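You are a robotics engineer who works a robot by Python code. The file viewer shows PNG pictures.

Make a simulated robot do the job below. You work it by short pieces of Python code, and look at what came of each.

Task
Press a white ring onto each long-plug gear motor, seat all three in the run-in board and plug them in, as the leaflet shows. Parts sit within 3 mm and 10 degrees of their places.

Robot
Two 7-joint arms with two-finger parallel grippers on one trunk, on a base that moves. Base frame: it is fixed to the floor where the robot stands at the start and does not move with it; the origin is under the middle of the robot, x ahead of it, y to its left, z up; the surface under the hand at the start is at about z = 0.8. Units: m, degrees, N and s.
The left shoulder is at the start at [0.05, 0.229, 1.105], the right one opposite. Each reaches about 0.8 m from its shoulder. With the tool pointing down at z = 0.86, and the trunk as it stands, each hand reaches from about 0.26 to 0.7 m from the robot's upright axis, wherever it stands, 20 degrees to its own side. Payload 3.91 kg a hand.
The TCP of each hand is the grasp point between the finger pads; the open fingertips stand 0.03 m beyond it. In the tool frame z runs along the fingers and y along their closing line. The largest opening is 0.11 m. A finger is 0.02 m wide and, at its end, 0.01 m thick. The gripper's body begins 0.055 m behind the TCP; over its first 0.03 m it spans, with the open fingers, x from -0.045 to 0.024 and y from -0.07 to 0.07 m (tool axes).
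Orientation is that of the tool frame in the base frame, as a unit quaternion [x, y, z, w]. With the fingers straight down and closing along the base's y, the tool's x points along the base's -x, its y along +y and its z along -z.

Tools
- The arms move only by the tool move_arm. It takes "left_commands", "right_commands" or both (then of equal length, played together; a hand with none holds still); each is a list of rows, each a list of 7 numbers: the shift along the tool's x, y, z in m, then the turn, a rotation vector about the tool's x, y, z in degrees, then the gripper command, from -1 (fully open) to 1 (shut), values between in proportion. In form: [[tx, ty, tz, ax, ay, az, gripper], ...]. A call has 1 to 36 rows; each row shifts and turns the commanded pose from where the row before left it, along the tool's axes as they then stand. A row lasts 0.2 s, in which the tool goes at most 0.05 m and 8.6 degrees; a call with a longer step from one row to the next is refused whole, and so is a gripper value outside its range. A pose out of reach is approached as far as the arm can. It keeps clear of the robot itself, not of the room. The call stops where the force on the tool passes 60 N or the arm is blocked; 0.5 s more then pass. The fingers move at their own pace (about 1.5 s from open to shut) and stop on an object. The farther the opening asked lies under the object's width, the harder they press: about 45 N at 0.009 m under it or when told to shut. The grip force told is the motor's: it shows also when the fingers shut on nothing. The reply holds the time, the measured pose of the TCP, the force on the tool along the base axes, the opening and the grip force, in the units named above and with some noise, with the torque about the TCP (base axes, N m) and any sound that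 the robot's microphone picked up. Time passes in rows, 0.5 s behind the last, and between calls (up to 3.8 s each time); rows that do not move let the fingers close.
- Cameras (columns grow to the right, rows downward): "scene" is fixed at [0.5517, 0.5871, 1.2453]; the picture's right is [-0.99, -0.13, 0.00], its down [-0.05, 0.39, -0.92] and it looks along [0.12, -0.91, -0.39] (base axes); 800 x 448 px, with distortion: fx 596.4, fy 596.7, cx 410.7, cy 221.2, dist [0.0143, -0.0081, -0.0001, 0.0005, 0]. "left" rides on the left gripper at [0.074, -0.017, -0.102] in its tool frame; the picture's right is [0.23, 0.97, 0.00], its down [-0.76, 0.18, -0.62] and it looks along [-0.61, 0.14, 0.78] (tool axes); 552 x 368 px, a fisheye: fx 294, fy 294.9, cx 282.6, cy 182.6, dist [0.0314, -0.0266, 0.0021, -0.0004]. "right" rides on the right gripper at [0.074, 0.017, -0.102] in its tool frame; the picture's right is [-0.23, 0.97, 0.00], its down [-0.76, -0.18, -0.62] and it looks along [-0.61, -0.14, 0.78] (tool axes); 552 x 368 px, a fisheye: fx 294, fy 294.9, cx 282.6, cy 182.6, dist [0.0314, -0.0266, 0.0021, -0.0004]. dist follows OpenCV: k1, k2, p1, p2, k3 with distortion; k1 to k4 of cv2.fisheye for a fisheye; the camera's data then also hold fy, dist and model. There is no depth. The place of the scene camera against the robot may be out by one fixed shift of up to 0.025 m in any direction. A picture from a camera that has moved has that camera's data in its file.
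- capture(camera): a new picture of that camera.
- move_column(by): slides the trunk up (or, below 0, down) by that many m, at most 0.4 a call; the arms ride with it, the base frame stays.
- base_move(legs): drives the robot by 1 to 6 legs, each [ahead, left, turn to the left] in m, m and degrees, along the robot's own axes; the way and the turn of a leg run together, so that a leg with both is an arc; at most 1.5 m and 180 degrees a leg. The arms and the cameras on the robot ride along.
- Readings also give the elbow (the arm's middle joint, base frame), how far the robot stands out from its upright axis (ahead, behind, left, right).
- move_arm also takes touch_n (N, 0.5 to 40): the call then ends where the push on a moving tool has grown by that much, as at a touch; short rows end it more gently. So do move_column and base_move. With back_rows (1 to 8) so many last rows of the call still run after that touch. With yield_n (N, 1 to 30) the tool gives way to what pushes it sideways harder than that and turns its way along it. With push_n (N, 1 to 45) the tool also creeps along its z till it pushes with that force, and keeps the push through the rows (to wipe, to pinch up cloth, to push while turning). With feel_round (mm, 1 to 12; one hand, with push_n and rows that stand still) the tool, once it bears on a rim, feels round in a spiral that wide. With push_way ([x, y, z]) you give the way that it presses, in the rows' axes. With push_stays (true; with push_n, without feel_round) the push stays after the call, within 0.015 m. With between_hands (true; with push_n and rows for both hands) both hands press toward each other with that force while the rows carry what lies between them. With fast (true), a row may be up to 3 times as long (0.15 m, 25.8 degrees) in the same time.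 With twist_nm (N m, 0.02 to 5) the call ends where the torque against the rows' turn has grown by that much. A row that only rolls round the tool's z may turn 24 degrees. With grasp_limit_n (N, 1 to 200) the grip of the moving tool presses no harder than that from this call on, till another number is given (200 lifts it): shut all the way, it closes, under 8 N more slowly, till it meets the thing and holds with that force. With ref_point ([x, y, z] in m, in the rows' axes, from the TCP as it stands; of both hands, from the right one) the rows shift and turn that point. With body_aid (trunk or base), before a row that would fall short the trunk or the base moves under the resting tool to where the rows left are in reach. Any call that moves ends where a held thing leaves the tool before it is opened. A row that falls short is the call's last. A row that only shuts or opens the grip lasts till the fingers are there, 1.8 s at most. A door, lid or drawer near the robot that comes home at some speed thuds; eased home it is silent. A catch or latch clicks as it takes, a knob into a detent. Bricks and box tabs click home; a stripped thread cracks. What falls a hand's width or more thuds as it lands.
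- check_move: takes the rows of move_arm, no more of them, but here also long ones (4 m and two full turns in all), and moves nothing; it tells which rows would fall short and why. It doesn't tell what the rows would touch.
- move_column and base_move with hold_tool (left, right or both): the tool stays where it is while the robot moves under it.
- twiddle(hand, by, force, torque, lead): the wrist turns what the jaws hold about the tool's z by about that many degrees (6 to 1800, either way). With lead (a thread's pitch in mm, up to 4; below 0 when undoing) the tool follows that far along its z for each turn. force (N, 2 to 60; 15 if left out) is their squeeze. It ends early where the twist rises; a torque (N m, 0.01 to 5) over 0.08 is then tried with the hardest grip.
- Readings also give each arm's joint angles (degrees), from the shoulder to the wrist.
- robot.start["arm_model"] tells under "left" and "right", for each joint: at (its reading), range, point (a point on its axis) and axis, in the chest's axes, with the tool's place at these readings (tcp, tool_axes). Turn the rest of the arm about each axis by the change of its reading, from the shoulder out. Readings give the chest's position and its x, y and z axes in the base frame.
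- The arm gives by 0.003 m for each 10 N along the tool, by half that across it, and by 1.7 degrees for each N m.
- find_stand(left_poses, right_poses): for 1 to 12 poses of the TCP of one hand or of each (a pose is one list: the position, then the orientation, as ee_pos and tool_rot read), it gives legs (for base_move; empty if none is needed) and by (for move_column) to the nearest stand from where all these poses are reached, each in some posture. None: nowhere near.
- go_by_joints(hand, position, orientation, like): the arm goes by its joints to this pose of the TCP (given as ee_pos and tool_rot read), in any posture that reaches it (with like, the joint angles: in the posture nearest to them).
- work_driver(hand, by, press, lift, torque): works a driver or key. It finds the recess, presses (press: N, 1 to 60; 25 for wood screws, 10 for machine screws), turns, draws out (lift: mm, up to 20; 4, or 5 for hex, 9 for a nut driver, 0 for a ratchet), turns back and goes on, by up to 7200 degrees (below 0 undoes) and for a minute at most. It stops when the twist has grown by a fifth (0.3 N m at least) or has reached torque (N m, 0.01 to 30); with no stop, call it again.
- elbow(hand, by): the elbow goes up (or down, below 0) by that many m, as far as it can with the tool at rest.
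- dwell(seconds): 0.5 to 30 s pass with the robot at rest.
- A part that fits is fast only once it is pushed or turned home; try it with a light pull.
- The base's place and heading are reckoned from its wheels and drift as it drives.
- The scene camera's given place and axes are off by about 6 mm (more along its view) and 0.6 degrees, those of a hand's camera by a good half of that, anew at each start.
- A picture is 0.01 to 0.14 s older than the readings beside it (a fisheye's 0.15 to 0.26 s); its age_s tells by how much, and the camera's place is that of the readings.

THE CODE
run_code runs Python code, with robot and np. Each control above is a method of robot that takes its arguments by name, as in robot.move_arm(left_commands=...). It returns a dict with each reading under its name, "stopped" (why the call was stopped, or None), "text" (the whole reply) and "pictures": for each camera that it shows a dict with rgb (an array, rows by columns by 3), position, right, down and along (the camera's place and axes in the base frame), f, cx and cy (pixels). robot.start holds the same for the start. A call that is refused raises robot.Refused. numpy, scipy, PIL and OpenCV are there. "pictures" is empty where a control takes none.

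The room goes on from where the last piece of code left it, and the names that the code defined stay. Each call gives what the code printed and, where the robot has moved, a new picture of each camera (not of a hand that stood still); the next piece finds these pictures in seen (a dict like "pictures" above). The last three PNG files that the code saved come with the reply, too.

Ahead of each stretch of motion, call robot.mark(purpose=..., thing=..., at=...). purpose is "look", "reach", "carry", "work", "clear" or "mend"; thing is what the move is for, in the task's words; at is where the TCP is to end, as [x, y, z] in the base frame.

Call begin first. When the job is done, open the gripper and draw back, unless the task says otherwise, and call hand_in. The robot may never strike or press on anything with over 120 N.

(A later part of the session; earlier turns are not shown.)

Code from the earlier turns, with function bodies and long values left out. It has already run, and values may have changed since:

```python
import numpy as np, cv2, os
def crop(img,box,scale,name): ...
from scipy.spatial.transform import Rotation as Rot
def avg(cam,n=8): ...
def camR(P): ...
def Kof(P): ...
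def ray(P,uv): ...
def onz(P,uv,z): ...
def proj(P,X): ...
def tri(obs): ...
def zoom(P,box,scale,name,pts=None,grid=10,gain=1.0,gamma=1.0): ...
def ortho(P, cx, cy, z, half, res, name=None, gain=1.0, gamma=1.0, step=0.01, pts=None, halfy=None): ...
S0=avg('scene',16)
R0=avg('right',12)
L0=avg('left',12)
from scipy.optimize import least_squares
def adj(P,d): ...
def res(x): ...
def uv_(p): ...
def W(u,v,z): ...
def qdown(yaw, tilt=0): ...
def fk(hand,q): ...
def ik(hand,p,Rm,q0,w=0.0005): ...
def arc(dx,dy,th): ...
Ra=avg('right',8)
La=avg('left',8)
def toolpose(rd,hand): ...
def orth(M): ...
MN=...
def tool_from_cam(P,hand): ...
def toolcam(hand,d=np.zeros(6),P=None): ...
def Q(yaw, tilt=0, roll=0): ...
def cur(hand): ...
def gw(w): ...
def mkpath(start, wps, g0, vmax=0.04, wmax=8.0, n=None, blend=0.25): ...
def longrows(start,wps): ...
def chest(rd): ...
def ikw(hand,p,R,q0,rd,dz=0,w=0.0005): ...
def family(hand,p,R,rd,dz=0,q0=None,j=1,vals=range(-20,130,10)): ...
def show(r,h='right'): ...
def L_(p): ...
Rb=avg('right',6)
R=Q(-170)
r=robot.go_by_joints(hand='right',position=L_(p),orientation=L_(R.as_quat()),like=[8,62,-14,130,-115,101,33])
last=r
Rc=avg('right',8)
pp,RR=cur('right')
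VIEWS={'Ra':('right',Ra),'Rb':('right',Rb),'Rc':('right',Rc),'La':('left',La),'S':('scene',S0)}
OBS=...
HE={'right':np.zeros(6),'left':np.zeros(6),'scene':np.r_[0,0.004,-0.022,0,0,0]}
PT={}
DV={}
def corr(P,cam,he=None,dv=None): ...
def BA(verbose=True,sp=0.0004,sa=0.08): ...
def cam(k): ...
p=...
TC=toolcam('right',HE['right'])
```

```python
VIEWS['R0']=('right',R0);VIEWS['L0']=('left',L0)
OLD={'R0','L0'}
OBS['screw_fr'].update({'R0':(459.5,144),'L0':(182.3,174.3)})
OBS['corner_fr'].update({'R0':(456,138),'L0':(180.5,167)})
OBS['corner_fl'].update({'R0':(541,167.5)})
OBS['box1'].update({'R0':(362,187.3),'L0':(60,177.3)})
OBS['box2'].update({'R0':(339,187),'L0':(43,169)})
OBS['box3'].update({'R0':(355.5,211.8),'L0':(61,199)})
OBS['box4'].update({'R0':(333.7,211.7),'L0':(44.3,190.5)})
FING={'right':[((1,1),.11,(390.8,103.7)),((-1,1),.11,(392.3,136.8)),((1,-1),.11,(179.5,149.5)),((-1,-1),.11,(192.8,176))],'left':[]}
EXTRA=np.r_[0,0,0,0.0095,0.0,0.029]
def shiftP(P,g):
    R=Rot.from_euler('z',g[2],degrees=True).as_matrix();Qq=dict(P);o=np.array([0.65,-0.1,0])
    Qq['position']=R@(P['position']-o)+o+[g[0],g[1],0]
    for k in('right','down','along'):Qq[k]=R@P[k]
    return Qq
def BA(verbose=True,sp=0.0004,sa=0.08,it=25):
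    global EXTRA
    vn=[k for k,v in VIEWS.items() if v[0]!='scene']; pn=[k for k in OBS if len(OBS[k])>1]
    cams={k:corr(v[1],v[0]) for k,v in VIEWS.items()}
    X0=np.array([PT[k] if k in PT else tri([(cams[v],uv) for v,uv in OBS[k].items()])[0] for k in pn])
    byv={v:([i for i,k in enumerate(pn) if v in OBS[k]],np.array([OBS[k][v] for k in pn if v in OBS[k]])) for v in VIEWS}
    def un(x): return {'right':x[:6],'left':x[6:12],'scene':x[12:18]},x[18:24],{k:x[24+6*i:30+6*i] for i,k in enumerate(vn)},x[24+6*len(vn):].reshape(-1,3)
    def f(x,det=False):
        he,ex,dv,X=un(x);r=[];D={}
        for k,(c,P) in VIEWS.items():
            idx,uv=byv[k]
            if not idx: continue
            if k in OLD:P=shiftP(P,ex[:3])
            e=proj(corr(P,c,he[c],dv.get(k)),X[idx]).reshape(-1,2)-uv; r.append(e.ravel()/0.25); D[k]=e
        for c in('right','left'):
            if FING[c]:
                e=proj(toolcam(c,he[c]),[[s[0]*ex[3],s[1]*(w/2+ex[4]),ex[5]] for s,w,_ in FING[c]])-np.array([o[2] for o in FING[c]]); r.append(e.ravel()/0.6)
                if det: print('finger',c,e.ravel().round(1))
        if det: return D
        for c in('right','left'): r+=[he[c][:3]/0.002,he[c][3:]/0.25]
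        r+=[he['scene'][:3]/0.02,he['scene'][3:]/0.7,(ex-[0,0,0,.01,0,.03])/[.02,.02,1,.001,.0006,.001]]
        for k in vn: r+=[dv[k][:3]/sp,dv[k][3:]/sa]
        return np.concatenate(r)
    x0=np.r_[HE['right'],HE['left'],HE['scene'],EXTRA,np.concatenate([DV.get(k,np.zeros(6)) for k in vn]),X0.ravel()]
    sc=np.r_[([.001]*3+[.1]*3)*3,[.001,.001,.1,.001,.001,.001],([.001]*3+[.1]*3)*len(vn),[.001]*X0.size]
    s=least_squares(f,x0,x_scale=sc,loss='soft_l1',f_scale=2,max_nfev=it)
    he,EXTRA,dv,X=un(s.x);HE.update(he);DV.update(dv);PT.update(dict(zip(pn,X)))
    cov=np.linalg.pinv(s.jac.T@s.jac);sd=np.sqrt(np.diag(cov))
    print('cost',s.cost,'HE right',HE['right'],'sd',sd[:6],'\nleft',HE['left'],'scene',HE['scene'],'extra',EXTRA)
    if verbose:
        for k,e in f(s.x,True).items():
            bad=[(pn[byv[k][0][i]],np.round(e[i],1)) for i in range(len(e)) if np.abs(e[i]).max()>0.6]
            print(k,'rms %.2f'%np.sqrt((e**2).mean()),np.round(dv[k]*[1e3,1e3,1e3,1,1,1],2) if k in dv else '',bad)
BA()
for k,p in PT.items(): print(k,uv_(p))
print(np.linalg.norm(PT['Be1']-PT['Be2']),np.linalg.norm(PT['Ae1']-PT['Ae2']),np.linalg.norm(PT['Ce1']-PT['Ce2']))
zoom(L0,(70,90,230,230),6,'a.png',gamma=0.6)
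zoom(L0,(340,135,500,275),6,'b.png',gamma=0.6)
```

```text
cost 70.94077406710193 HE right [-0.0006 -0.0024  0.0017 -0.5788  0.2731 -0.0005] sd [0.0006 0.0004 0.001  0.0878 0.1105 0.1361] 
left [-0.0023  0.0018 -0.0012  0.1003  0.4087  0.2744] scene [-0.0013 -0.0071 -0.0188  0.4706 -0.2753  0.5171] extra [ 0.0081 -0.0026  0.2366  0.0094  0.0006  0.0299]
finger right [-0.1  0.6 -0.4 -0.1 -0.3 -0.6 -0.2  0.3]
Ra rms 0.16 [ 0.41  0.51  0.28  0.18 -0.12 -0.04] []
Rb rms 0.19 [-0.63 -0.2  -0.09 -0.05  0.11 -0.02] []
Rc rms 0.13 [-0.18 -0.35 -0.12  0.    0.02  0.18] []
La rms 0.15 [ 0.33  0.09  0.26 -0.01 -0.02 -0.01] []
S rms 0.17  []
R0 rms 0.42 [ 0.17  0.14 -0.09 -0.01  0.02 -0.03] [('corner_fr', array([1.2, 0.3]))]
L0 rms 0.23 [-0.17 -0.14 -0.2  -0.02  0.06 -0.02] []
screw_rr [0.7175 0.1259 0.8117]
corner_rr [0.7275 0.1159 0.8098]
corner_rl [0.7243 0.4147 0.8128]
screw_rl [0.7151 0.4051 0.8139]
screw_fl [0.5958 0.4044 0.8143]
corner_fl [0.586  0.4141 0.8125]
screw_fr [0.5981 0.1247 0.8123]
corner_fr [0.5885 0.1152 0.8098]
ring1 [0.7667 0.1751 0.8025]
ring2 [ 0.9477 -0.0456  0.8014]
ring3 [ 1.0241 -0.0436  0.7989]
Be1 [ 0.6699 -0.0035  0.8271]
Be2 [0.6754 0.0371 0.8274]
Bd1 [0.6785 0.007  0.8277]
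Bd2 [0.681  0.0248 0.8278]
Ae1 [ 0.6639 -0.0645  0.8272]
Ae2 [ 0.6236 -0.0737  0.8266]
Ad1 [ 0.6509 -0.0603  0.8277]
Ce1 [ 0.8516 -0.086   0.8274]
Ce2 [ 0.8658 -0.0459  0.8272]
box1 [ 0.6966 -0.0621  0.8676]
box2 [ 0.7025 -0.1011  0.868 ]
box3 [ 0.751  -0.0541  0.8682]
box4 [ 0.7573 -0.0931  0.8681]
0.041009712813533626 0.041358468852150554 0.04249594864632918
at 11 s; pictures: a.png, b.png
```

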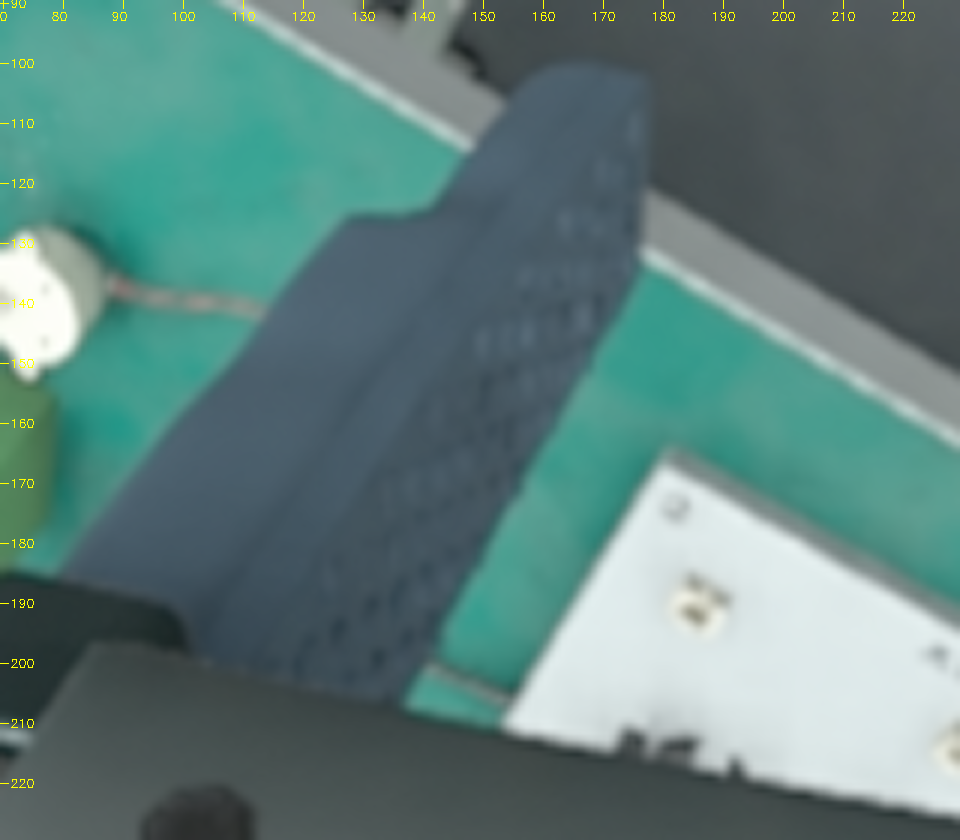

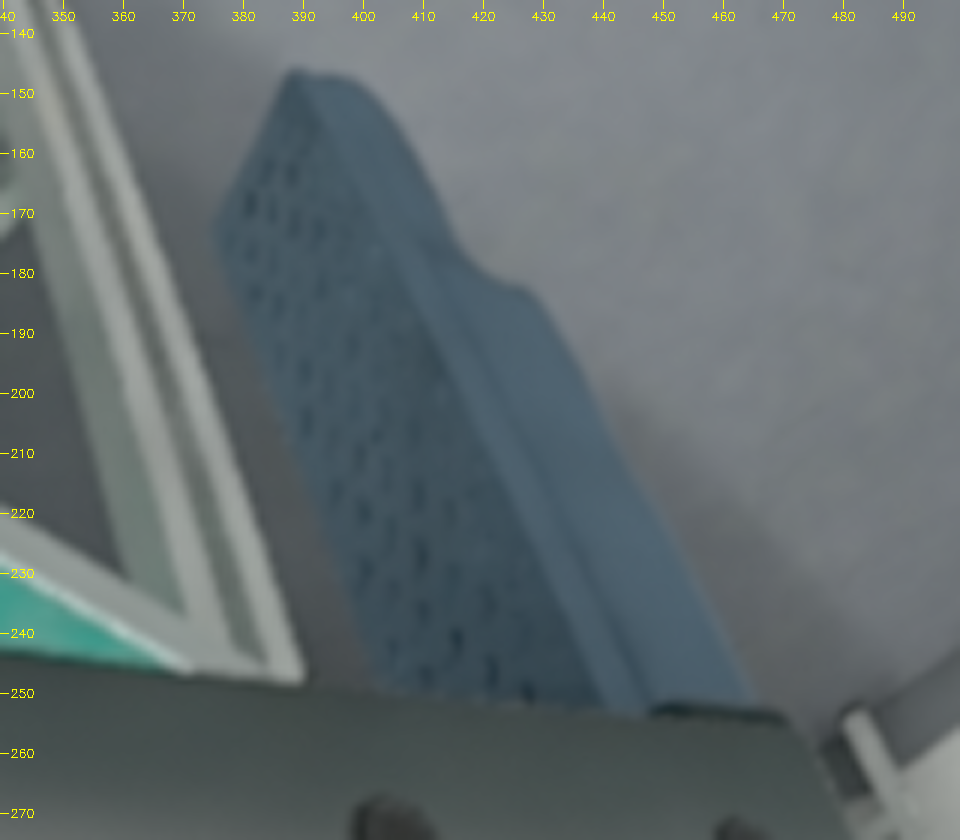

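```python
FING['left']=[((1,-1),.11,(177.7,102)),((-1,-1),.11,(176.3,135.5)),((1,1),.11,(388.3,145.5)),((-1,1),.11,(374.7,172.5))]
GR={'right':-1.0,'left':-1.0}
def go(wps,hand='right',vmax=0.04,wmax=8.0,check=True,extra=None,n=None,start=None,**kw):
    global last
    s=start or cur(hand); rows=mkpath(s,wps,GR[hand],vmax=vmax,wmax=wmax,n=n)
    if extra: rows+=extra
    if check:
        t=robot.check_move(**{hand+'_commands':rows})['text']
        if 'every row' not in t: print('NOT MOVED',t); return None
    r=robot.move_arm(**{hand+'_commands':rows},**kw); last=r; GR[hand]=rows[-1][6]
    show(r,hand); p,R=cur(hand); print('rows',len(rows),'at',uv_(p),'err mm',(uv_(p)-uv_(wps[-1][0]))*1000,'deg',np.degrees((R*wps[-1][1].inv()).as_rotvec()))
    return r
def grip(w,hand='right',**kw):
    global last
    g=gw(w); r=robot.move_arm(**{hand+'_commands':[[0,0,0,0,0,0,g]]},**kw); GR[hand]=g; last=r; show(r,hand); return r
cA=(PT['Ae1']+PT['Ae2'])/2; e=uv_(PT['Ae1']-PT['Ae2']); yawA=np.degrees(np.arctan2(e[1],e[0]))-180; print(uv_(cA),yawA)
pA=np.r_[cA[:2],0.845]
robot.mark(purpose='reach',thing='long-plug gear motor',at=L_(pA))
r=go([(pA+[0,0,0.035],Q(yawA),gw(0.06)),(pA,Q(yawA),gw(0.052))],vmax=0.018)
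Rd=avg('right',6); zoom(Rd,(180,50,400,210),6,'a.png')
```

```text
[ 0.6437 -0.0691  0.8269] -167.07681109001607
{'stopped': None, 'right_ee_pos': [0.553, -0.331, 0.844], 'right_force': [-0.3, 0.0, 0.0], 'right_moment': [-0.02, -0.02, -0.01], 'right_gripper_width': 0.0524, 'right_grip_force': 0.0, 'right_joint angles': [1.3, 60.4, -22.6, 122.5, -125.8, 90.1, 27.1]}
[] [("right joints allow a turn about the tool's z of", [170.0, -210.0])]
rows 6 at [ 0.6422 -0.069   0.8429] err mm [-1.566   0.0627 -2.0856] deg [-0.0297  0.0256  0.0302]
at 13 s; pictures: scene, right, a.png
```

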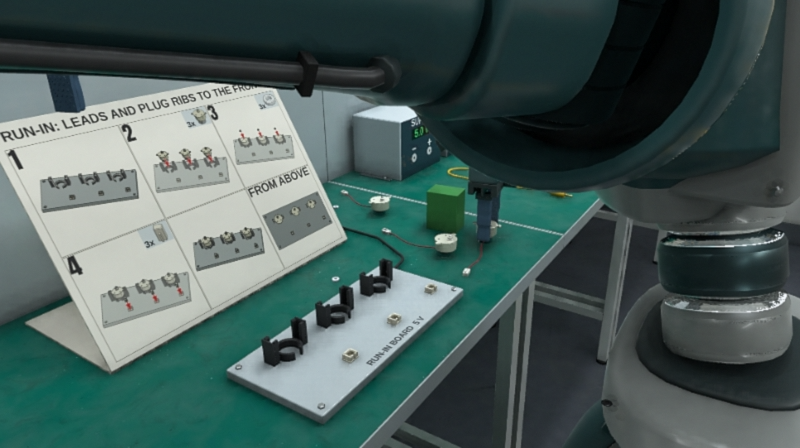

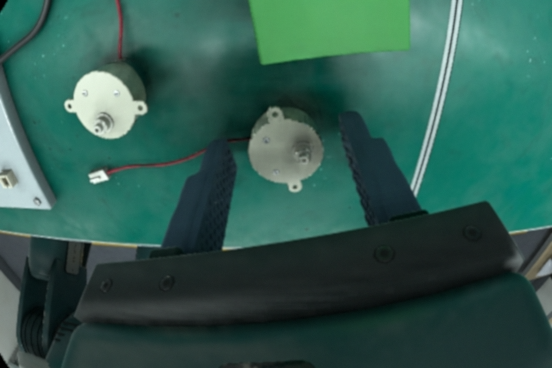

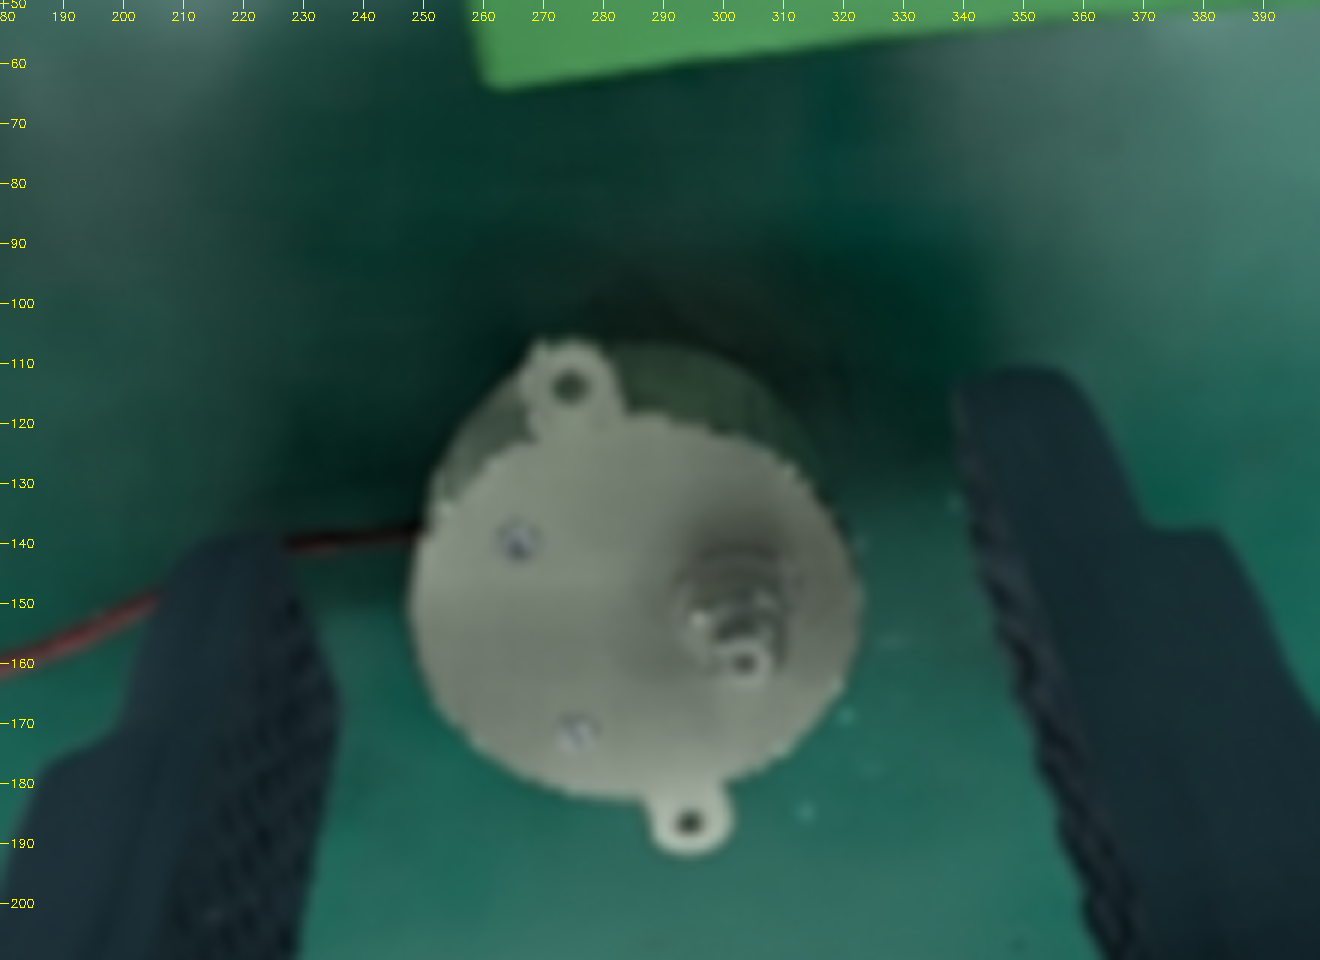

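```python
def gray(P): return P.get('rgbf',P['rgb']).astype(np.float32).mean(2)
def blob(P,uv,rad=3,dark=True):
    g=gray(P); uv=np.array(uv,float)
    for it in range(3):
        x0,y0=int(round(uv[0])),int(round(uv[1])); n=int(np.ceil(rad))+1
        ys,xs=np.mgrid[y0-n:y0+n+1,x0-n:x0+n+1]; ok=(ys>=0)&(xs>=0)&(ys<g.shape[0])&(xs<g.shape[1]); ys=ys[ok];xs=xs[ok]
        w=g[ys,xs]; d=np.hypot(xs-uv[0],ys-uv[1]); m=d<=rad; w=w if not dark else -w
        th=(np.percentile(w[m],15)+w[m].max())/2; ww=np.clip(w-th,0,None)*m
        uv=np.array([(ww*xs).sum(),(ww*ys).sum()])/ww.sum()
    return tuple(np.round(uv,2))
VIEWS['Rd']=('right',Rd)
OBS['Ae1']['Rd']=blob(Rd,(274.5,113.7),4);OBS['Ae2']['Rd']=blob(Rd,(294.5,186.7),3.5)
OBS['Ad1']['Rd']=(265.8,139.7);OBS['Ad2']={'Rd':(275.5,171.7),'Rc':(280.7,110.8),'S':(490.7,225.4)}
OBS['Ash']={'Rd':blob(Rd,(303.6,160),2.5),'Rc':blob(Rc,(299.4,98.7),2)}
for k in('Ae1','Ae2','Be1','Be2'): 
    n=blob(Rc,OBS[k]['Rc'],3);print(k,OBS[k]['Rc'],n);OBS[k]['Rc']=n
for k in ('Be1','Be2'): print(proj(cam('Rd'),PT[k]));OBS[k]['Rd']=blob(Rd,proj(cam('Rd'),PT[k]),3);print(OBS[k]['Rd'])
OBS['Bsh']={'Rc':blob(Rc,(153.8,84.3),1.8)}
print([ (k,proj(cam('Rd'),PT[k])) for k in ('box1','box2','screw_fr','corner_fr','Bd1','Bd2')])
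zoom(Rd,(0,50,160,220),8,'a.png')
zoom(Rd,(240,0,440,80),6,'b.png')
```

```text
Ae1 (278.3, 68.5) (np.float64(278.25), np.float64(68.7))
Ae2 (294.8, 122.5) (np.float64(294.7), np.float64(122.53))
Be1 (185.8, 68.6) (np.float64(185.86), np.float64(68.59))
Be2 (130.5, 70.2) (np.float64(130.51), np.float64(70.23))
[139.6604 107.7241]
(np.float64(139.88), np.float64(107.88))
[ 68.5721 106.0344]
(np.float64(69.2), np.float64(105.97))
[('box1', array([261.4588,  65.1081])), ('box2', array([409.5922,  50.544 ])), ('screw_fr', array([ 35.8009, 201.7166])), ('corner_fr', array([ 50.0122, 209.0274])), ('Bd1', array([115.2699,  93.1048])), ('Bd2', array([83.4328, 92.848 ]))]
at 13 s; pictures: a.png, b.png
```

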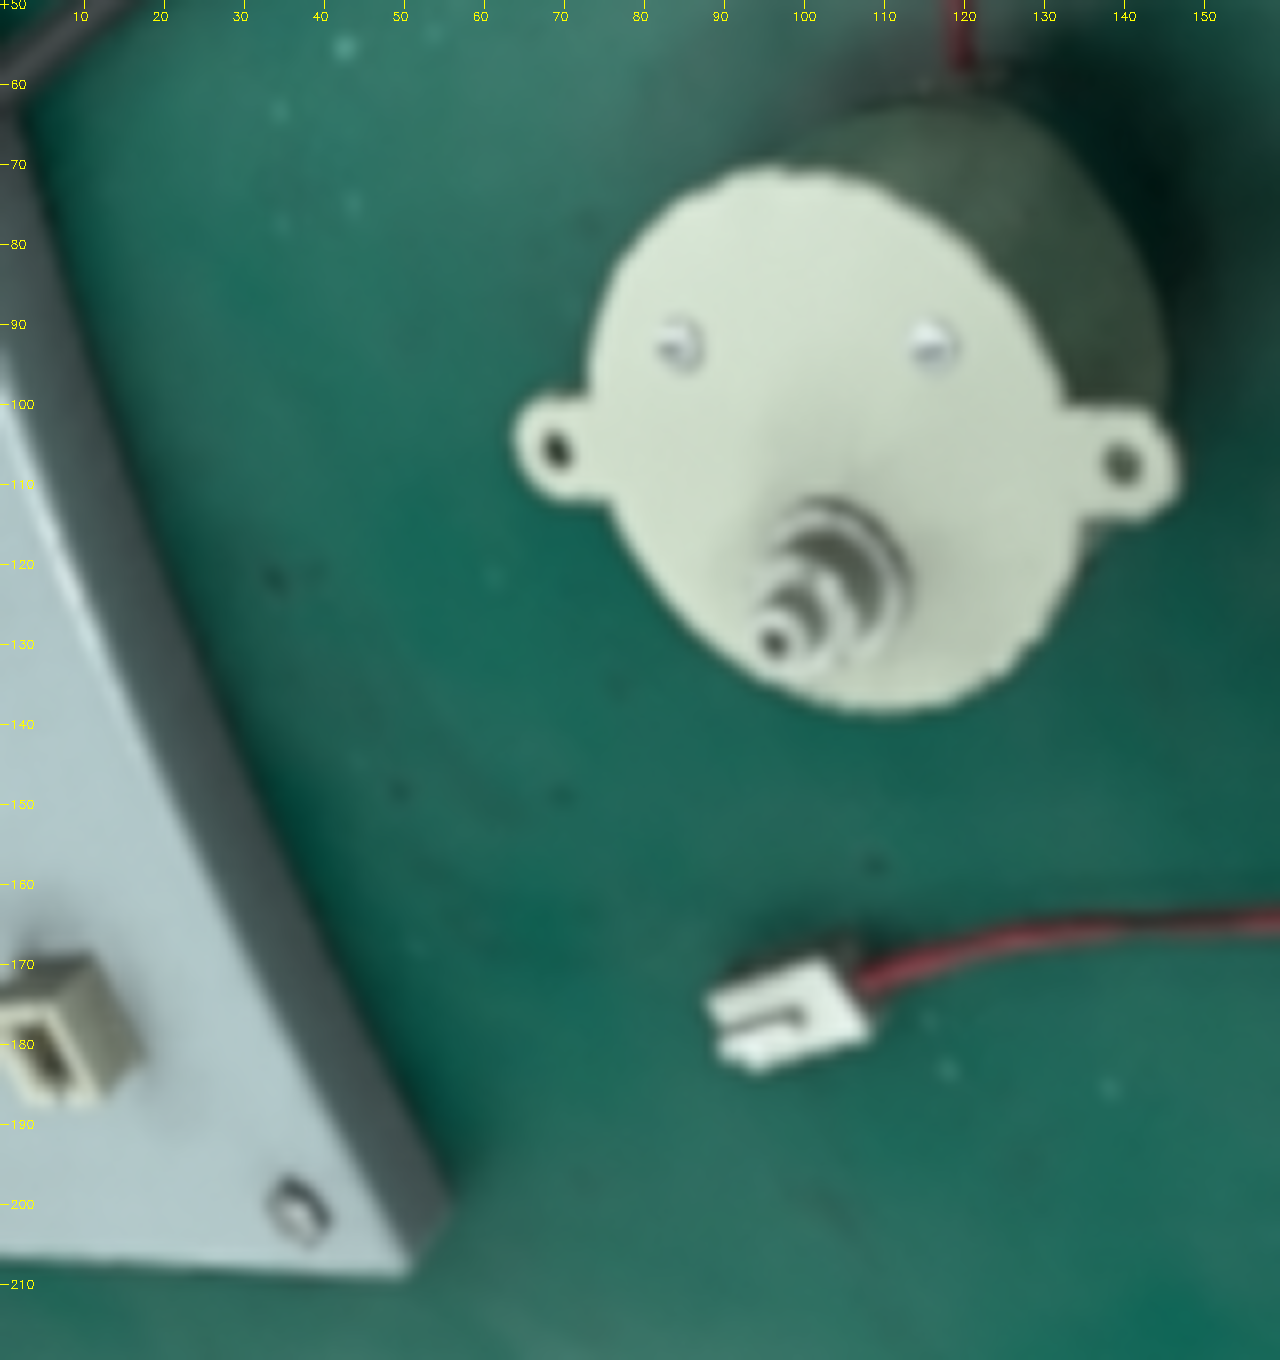

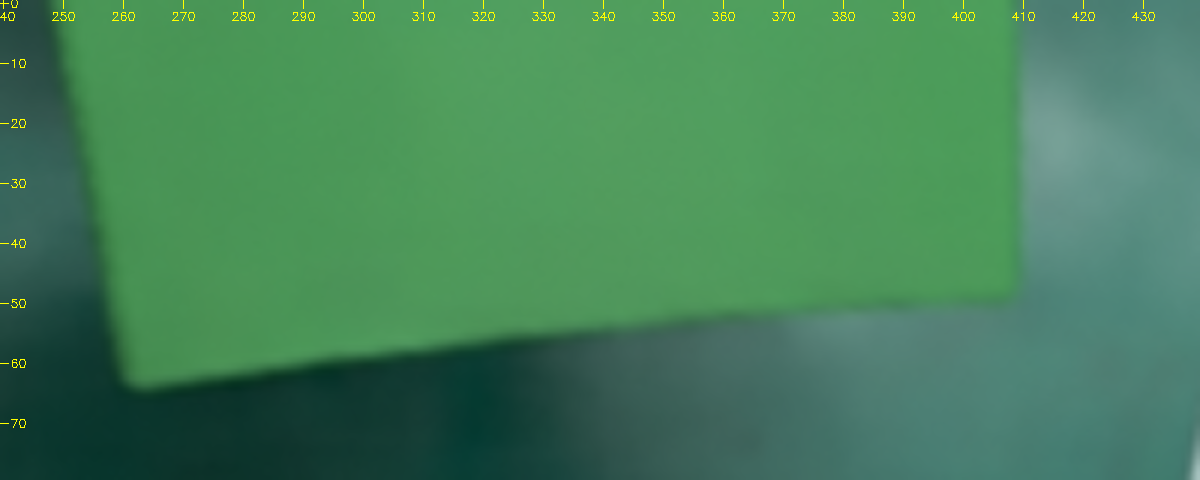

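```python
OBS['box1']['Rd']=(260.3,64.7);OBS['box2']['Rd']=(409.3,49.7);OBS['screw_fr']['Rd']=(36.5,201.3);OBS['corner_fr']['Rd']=(50.7,209.2)
OBS['Bd1']['Rd']=(116,92.8);OBS['Bd2']['Rd']=(84.3,92.5);OBS['Bsh']['Rd']=blob(Rd,(96.3,129.7),2)
OBS['plA1']={'Rd':(102.5,169.3),'Rc':(146.7,125.5)};OBS['plA2']={'Rd':(108.7,178.8),'Rc':(151,133.7)};OBS['plA3']={'Rd':(87.5,174.3),'Rc':(133,130.7)};OBS['plA4']={'Rd':(93.7,183.6),'Rc':(137.7,139)}
FING['right']+=[((1,1),.0524,(338.3,113.3)),((1,-1),.0524,(226.5,138)),((-1,-1),.0524,(236.7,167.5))]
BA()
for k in ('Ae1','Ae2','Ash','Be1','Be2','Bsh','plA1','plA2','plA3','plA4','corner_fr','corner_rr','corner_fl','corner_rl'): print(k,uv_(PT[k]))
p,R=cam('Rd')['tool']; print('in tool',[R.T@(PT[k]-p) for k in('Ae1','Ae2','Ash')])
robot.mark(purpose='reach',thing='long-plug gear motor',at=L_(p))
r=grip(0.0)
Re=avg('right',4)
robot.mark(purpose='carry',thing='long-plug gear motor',at=L_(W(0.635,-0.04,0.915)))
r=go([(W(0.642,-0.066,0.87),Q(yawA),1),(W(0.635,-0.04,0.915),Q(yawA+5),1)],vmax=0.018)
Rf=avg('right',4);Sf=avg('scene',4)
zoom(Sf,(420,150,540,290),8,'a.png');zoom(Rf,(100,20,400,230),5,'b.png')
```

```text
cost 104.04647044358609 HE right [-0.0003 -0.0017  0.0013 -0.4843  0.2513  0.0408] sd [0.0005 0.0003 0.0009 0.0693 0.0972 0.097 ] 
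left [-0.0007 -0.0002 -0.001   0.0048  0.2253  0.2005] scene [-0.0027 -0.0091 -0.0189  0.4665 -0.3275  0.5955] extra [ 0.0083 -0.0025  0.2808  0.0095  0.0014  0.0299]
finger right [ 0.4  0.3  0.1  0.  -1.7 -0.5 -1.4  0.7 -3.4  0.7  0.8 -1.2  2.  -0.9]
finger left [-0.3  0.1 -0.2 -0.7  0.  -0.1  0.3  0.4]
Ra rms 0.15 [ 0.52  0.4   0.3   0.15 -0.15 -0.02] []
Rb rms 0.19 [-0.54 -0.28 -0.06 -0.06  0.09  0.01] []
Rc rms 0.16 [-0.31 -0.34 -0.26 -0.03  0.08  0.26] []
La rms 0.15 [ 0.73  0.1   0.18 -0.02 -0.04 -0.  ] []
S rms 0.17  []
R0 rms 0.44 [ 0.16  0.08 -0.1  -0.01  0.02 -0.04] [('corner_fr', array([1.3, 0.3]))]
L0 rms 0.25 [-0.16 -0.08 -0.22 -0.01  0.07 -0.  ] [('box1', array([0.7, 0.3]))]
Rd rms 0.09 [-0.25  0.12  0.17  0.05 -0.07 -0.05] []
Ae1 [ 0.664  -0.0647  0.8279]
Ae2 [ 0.6238 -0.074   0.8275]
Ash [ 0.6454 -0.0773  0.8357]
Be1 [ 0.6701 -0.004   0.828 ]
Be2 [0.6756 0.0365 0.8281]
Bsh [0.665  0.0173 0.8366]
plA1 [0.6208 0.0491 0.8048]
plA2 [0.612  0.0481 0.8035]
plA3 [0.6176 0.0634 0.8053]
plA4 [0.6087 0.0623 0.8043]
corner_fr [0.5886 0.1146 0.8107]
corner_rr [0.7275 0.1151 0.8107]
corner_fl [0.586  0.4126 0.813 ]
corner_rl [0.7241 0.4134 0.8135]
in tool [array([0.0225, 0.0007, 0.0152]), array([-0.0187,  0.0008,  0.0156]), array([0.0016, 0.0089, 0.0074])]
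{'stopped': None, 'right_ee_pos': [0.5547, -0.332, 0.8442], 'right_force': [0.4, 0.0, -0.8], 'right_moment': [0.0, -0.01, 0.01], 'right_gripper_width': 0.0334, 'right_grip_force': 45.2, 'right_joint angles': [1.3, 60.5, -22.5, 122.6, -125.7, 90.2, 27.2]}
[] [('left_mean force', [0.07, 0.0, 0.07]), ('right_mean force', [0.1, 0.4, 0.42]), ("right joints allow a turn about the tool's z of", [170.0, -210.0])]
{'stopped': None, 'right_ee_pos': [0.5611, -0.3024, 0.9145], 'right_force': [-0.6, -0.4, -0.5], 'right_moment': [0.02, 0.02, 0.01], 'right_gripper_width': 0.0334, 'right_grip_force': 45.1, 'right_joint angles': [10.8, 61.5, -22.9, 131.6, -117.7, 100.7, 30.7]}
[] [("right joints allow a turn about the tool's z of", [150.0, -210.0])]
rows 7 at [ 0.6369 -0.0407  0.913 ] err mm [ 1.9473 -0.6509 -2.0316] deg [ 0.1575 -0.1628 -0.0225]
at 16 s; pictures: scene, right, a.png, b.png
```

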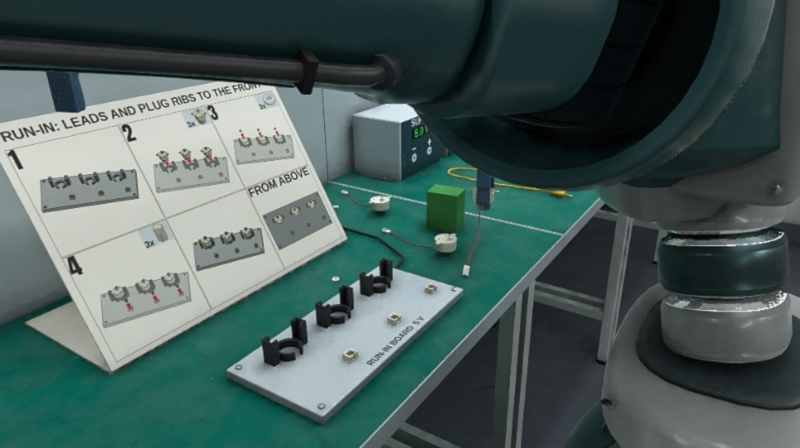

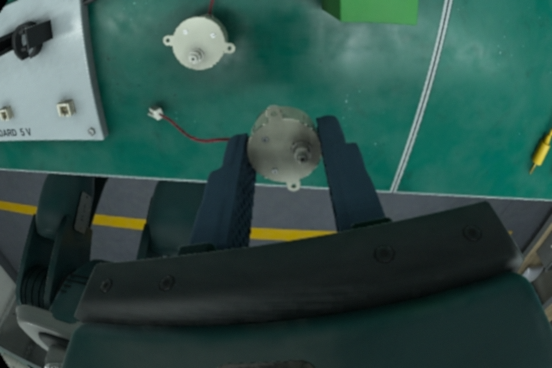

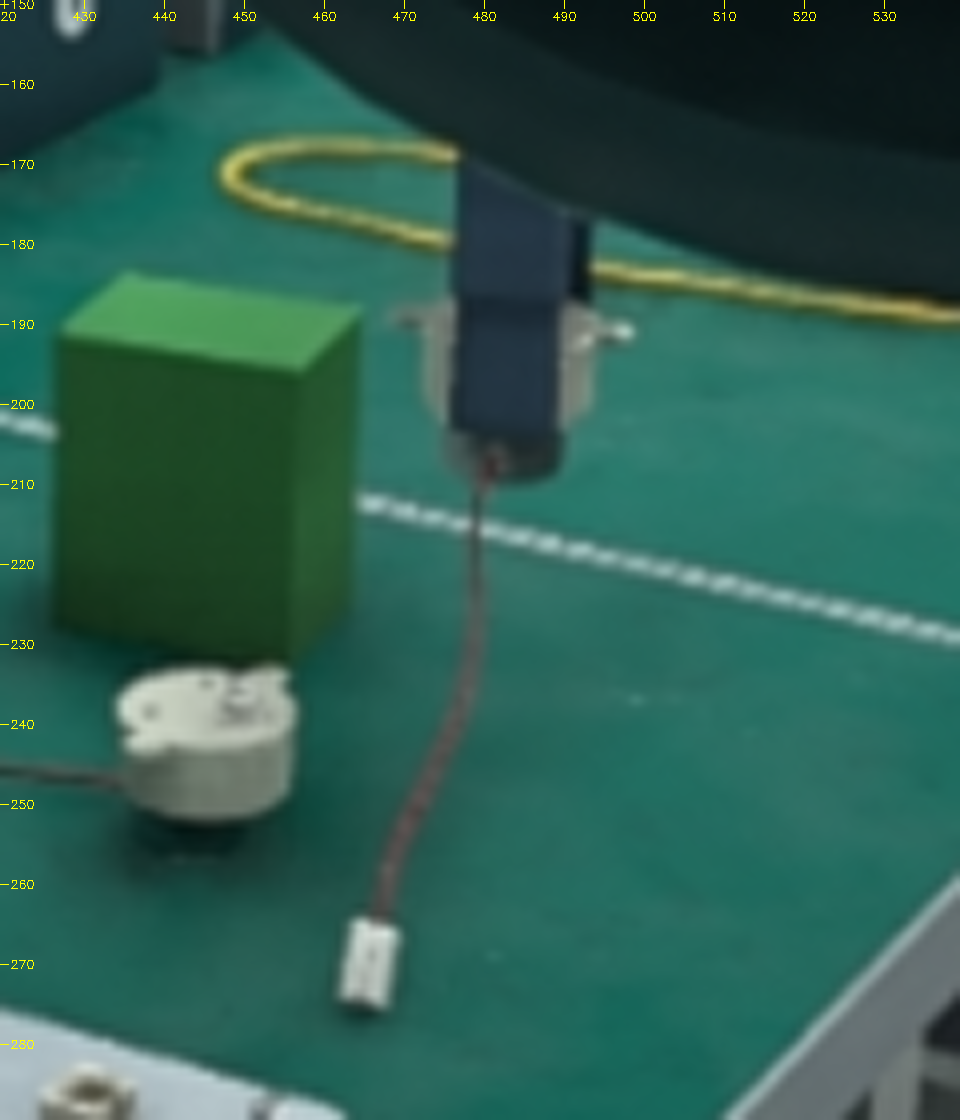

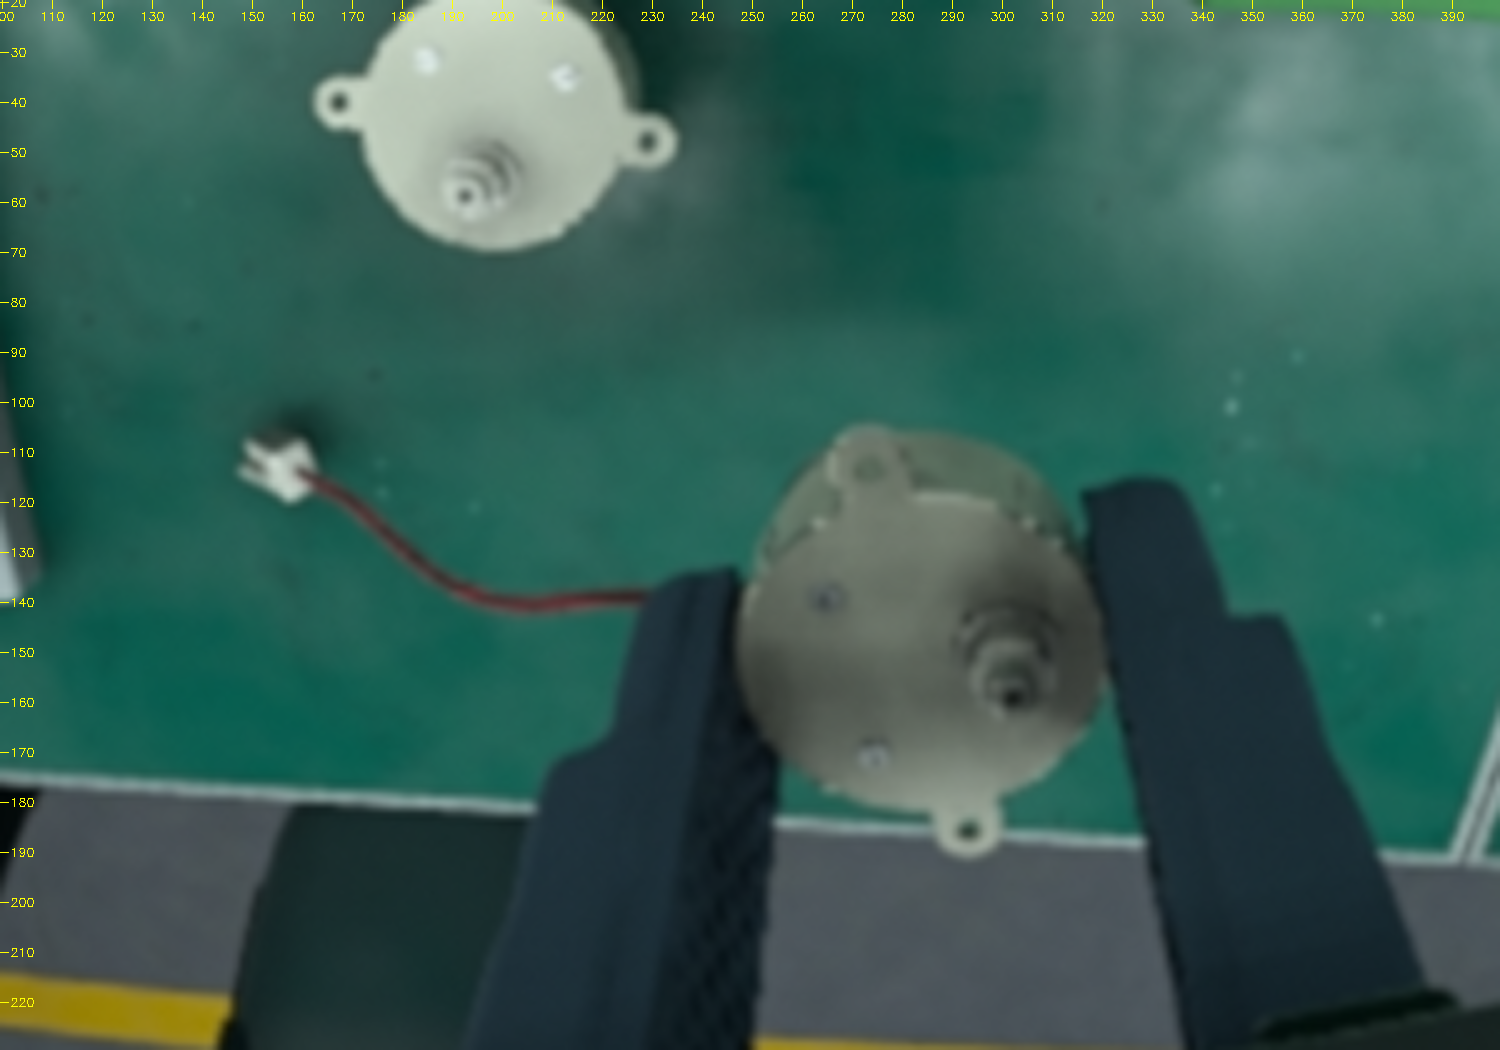

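```python
print(last['chest position'])
robot.mark(purpose='carry',thing='long-plug gear motor',at=L_(W(0.688,0.332,0.935)))
r=go([(W(0.64,-0.01,0.955),Q(yawA+17),1),(W(0.675,0.22,0.96),Q(-98),1),(W(0.688,0.332,0.94),Q(-89.5),1)],vmax=0.03,wmax=7)
if r:
    print(last['chest position'])
    Rg=avg('right',8);Sg=avg('scene',4)
    zoom(Sg,(230,200,420,420),6,'a.png');zoom(Rg,(180,0,380,200),7,'b.png',gamma=0.7)
```

```text
[0.3925, 0.0886, 1.2057]
{'stopped': None, 'right_ee_pos': [0.7631, 0.0149, 0.9424], 'right_force': [0.4, 0.7, 0.1], 'right_moment': [-0.02, 0.01, 0.0], 'right_gripper_width': 0.0334, 'right_grip_force': 44.7, 'right_joint angles': [71.8, 1.8, -84.7, 92.5, -107.9, 95.1, -0.3]}
[] [("right joints allow a turn about the tool's z of", [180.0, -170.0])]
rows 16 at [0.6864 0.3306 0.9429] err mm [-1.6312 -1.3649  2.917 ] deg [0.1437 0.0855 0.1141]
[0.3911, 0.0884, 1.2063]
at 20 s; pictures: scene, right, a.png, b.png
```

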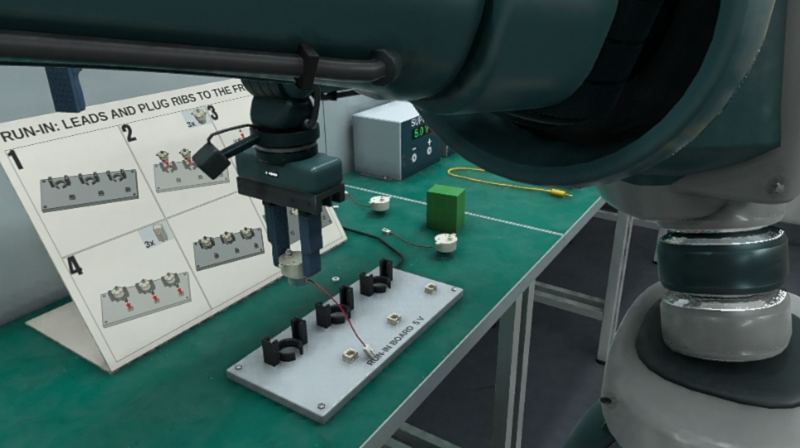

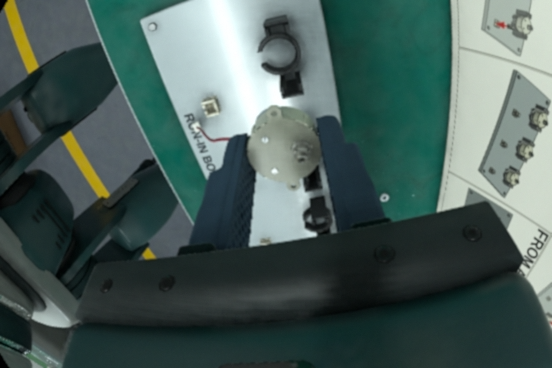

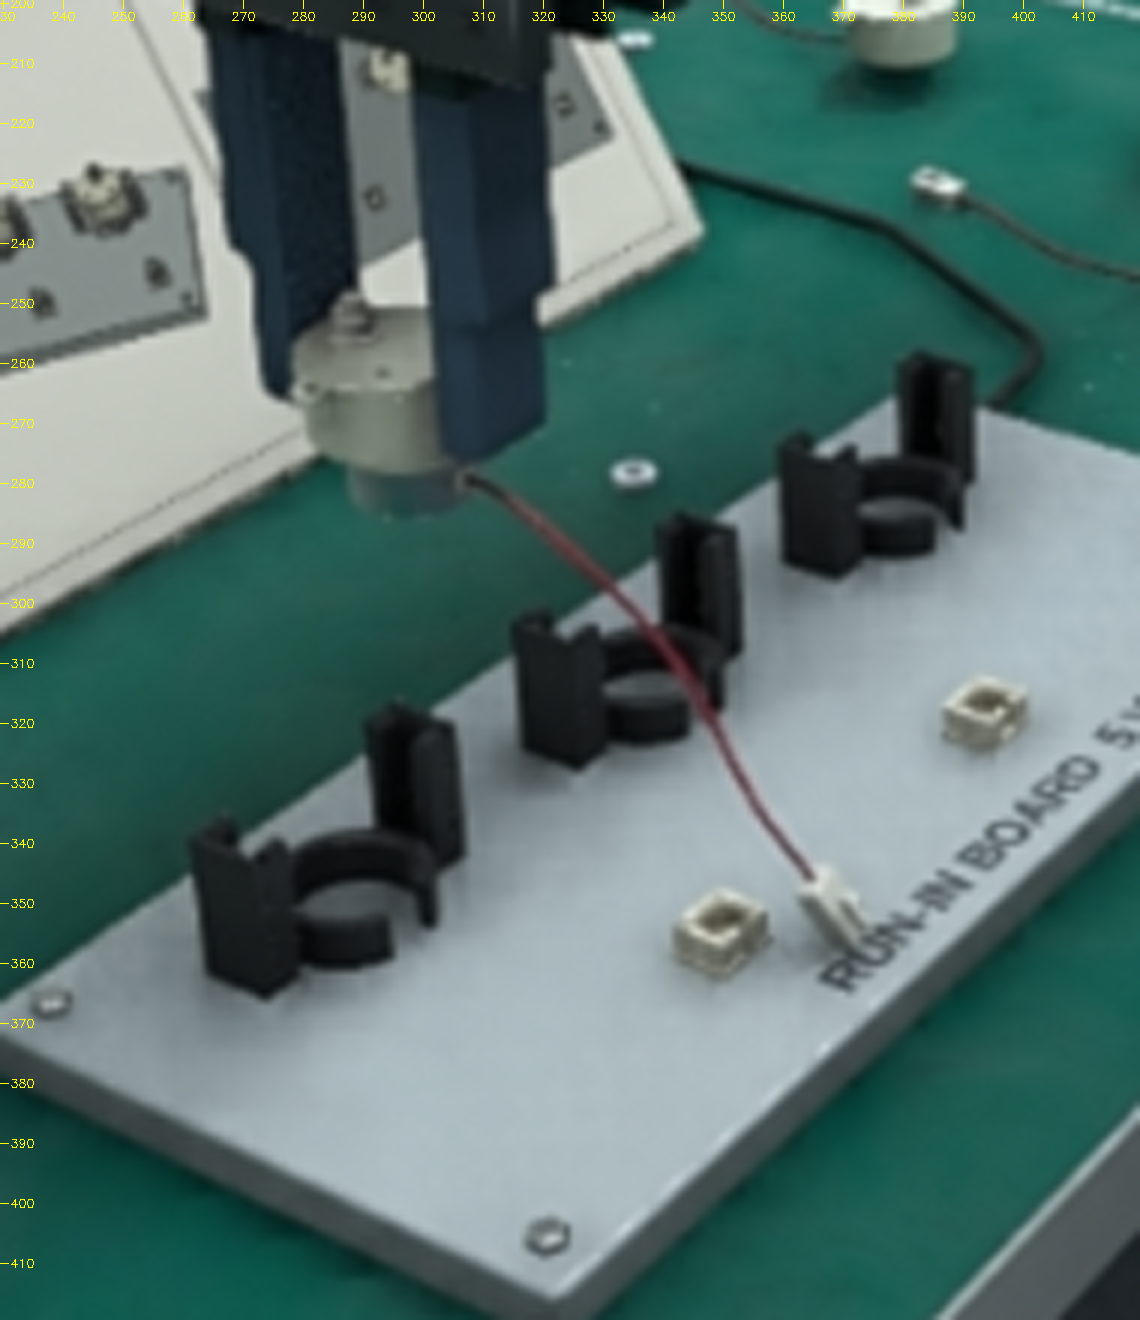

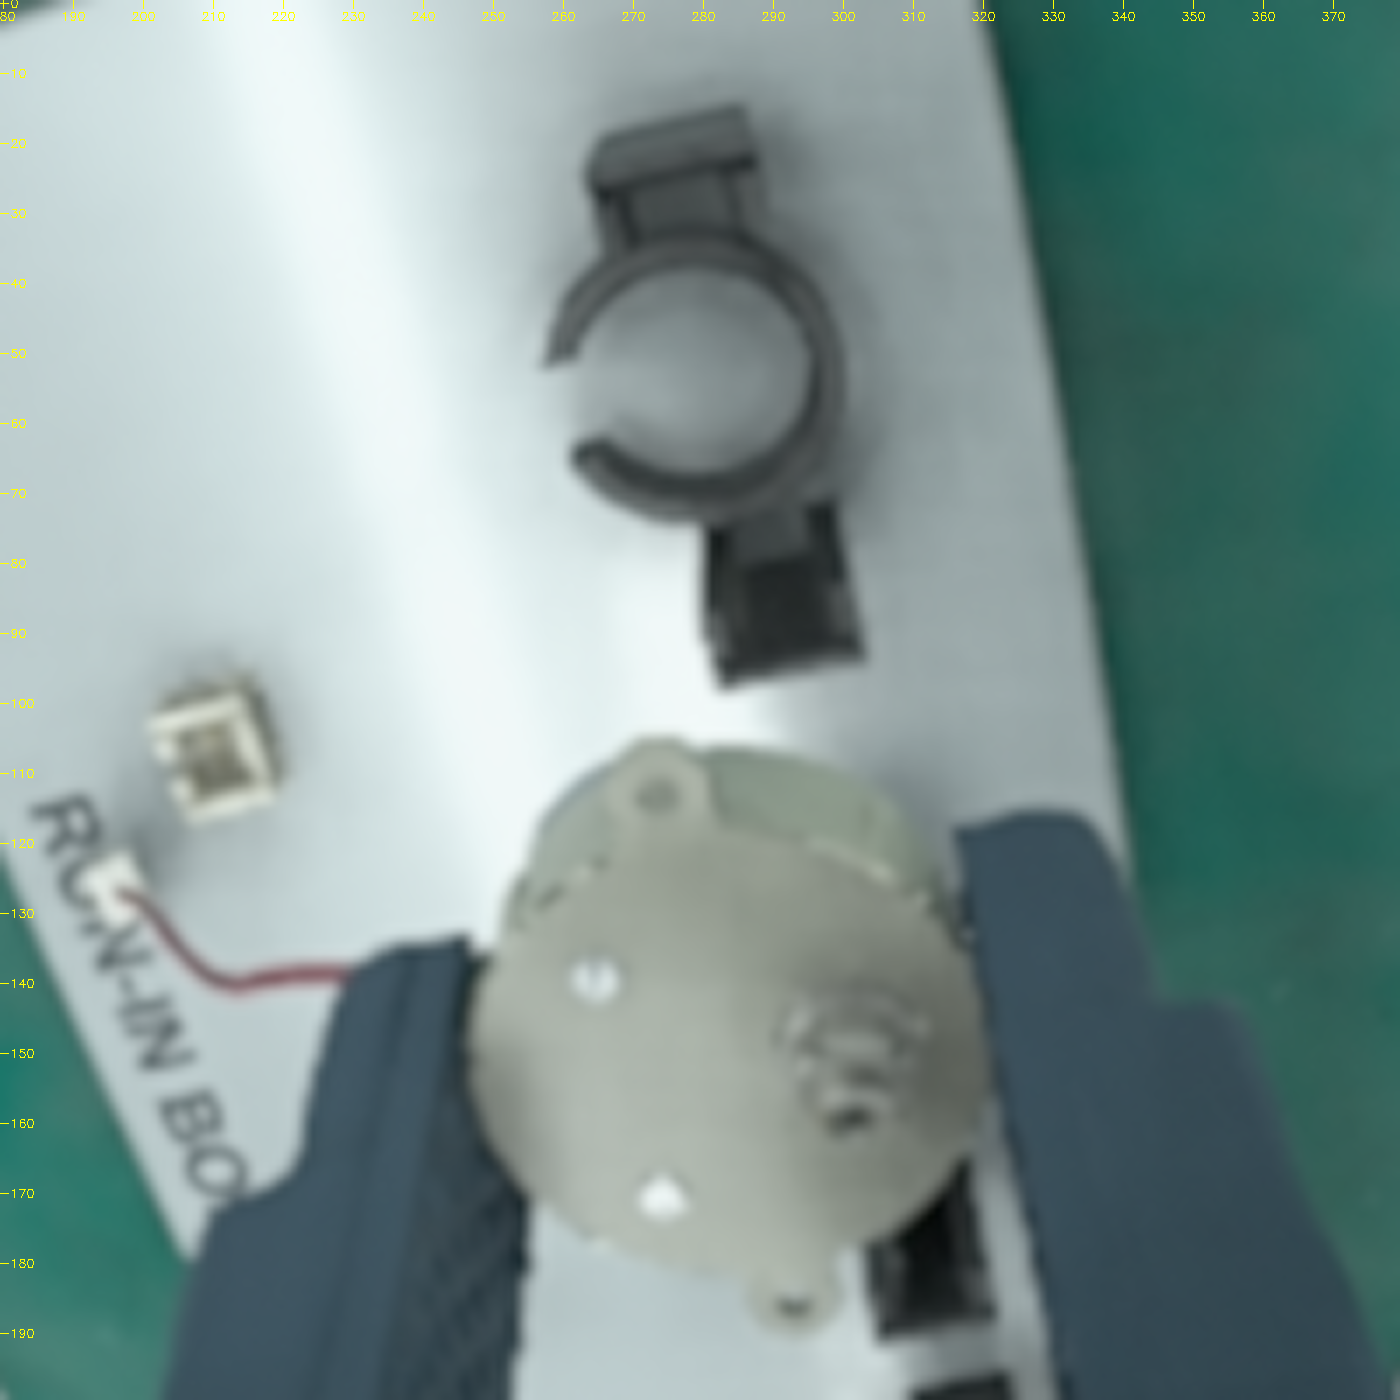

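```python
VIEWS['Rg']=('right',Rg)
print([(k,proj(cam('Rg'),PT[k])) for k in ('screw_fl','corner_fl','ring1','screw_rl','corner_rl')])
zoom(Rg,(130,0,310,125),8,'a.png')
zoom(Rg,(290,160,410,240),10,'b.png',gamma=0.7)
zoom(S0,(255,305,365,372),13,'c.png',gamma=0.55,grid=5)
```

```text
[('screw_fl', array([150.1961,  27.1733])), ('corner_fl', array([137.0716,  20.4095])), ('ring1', array([382.7929, 198.0671])), ('screw_rl', array([300.0878, -17.9185])), ('corner_rl', array([309.7194, -32.3361]))]
at 20 s; pictures: a.png, b.png, c.png
```

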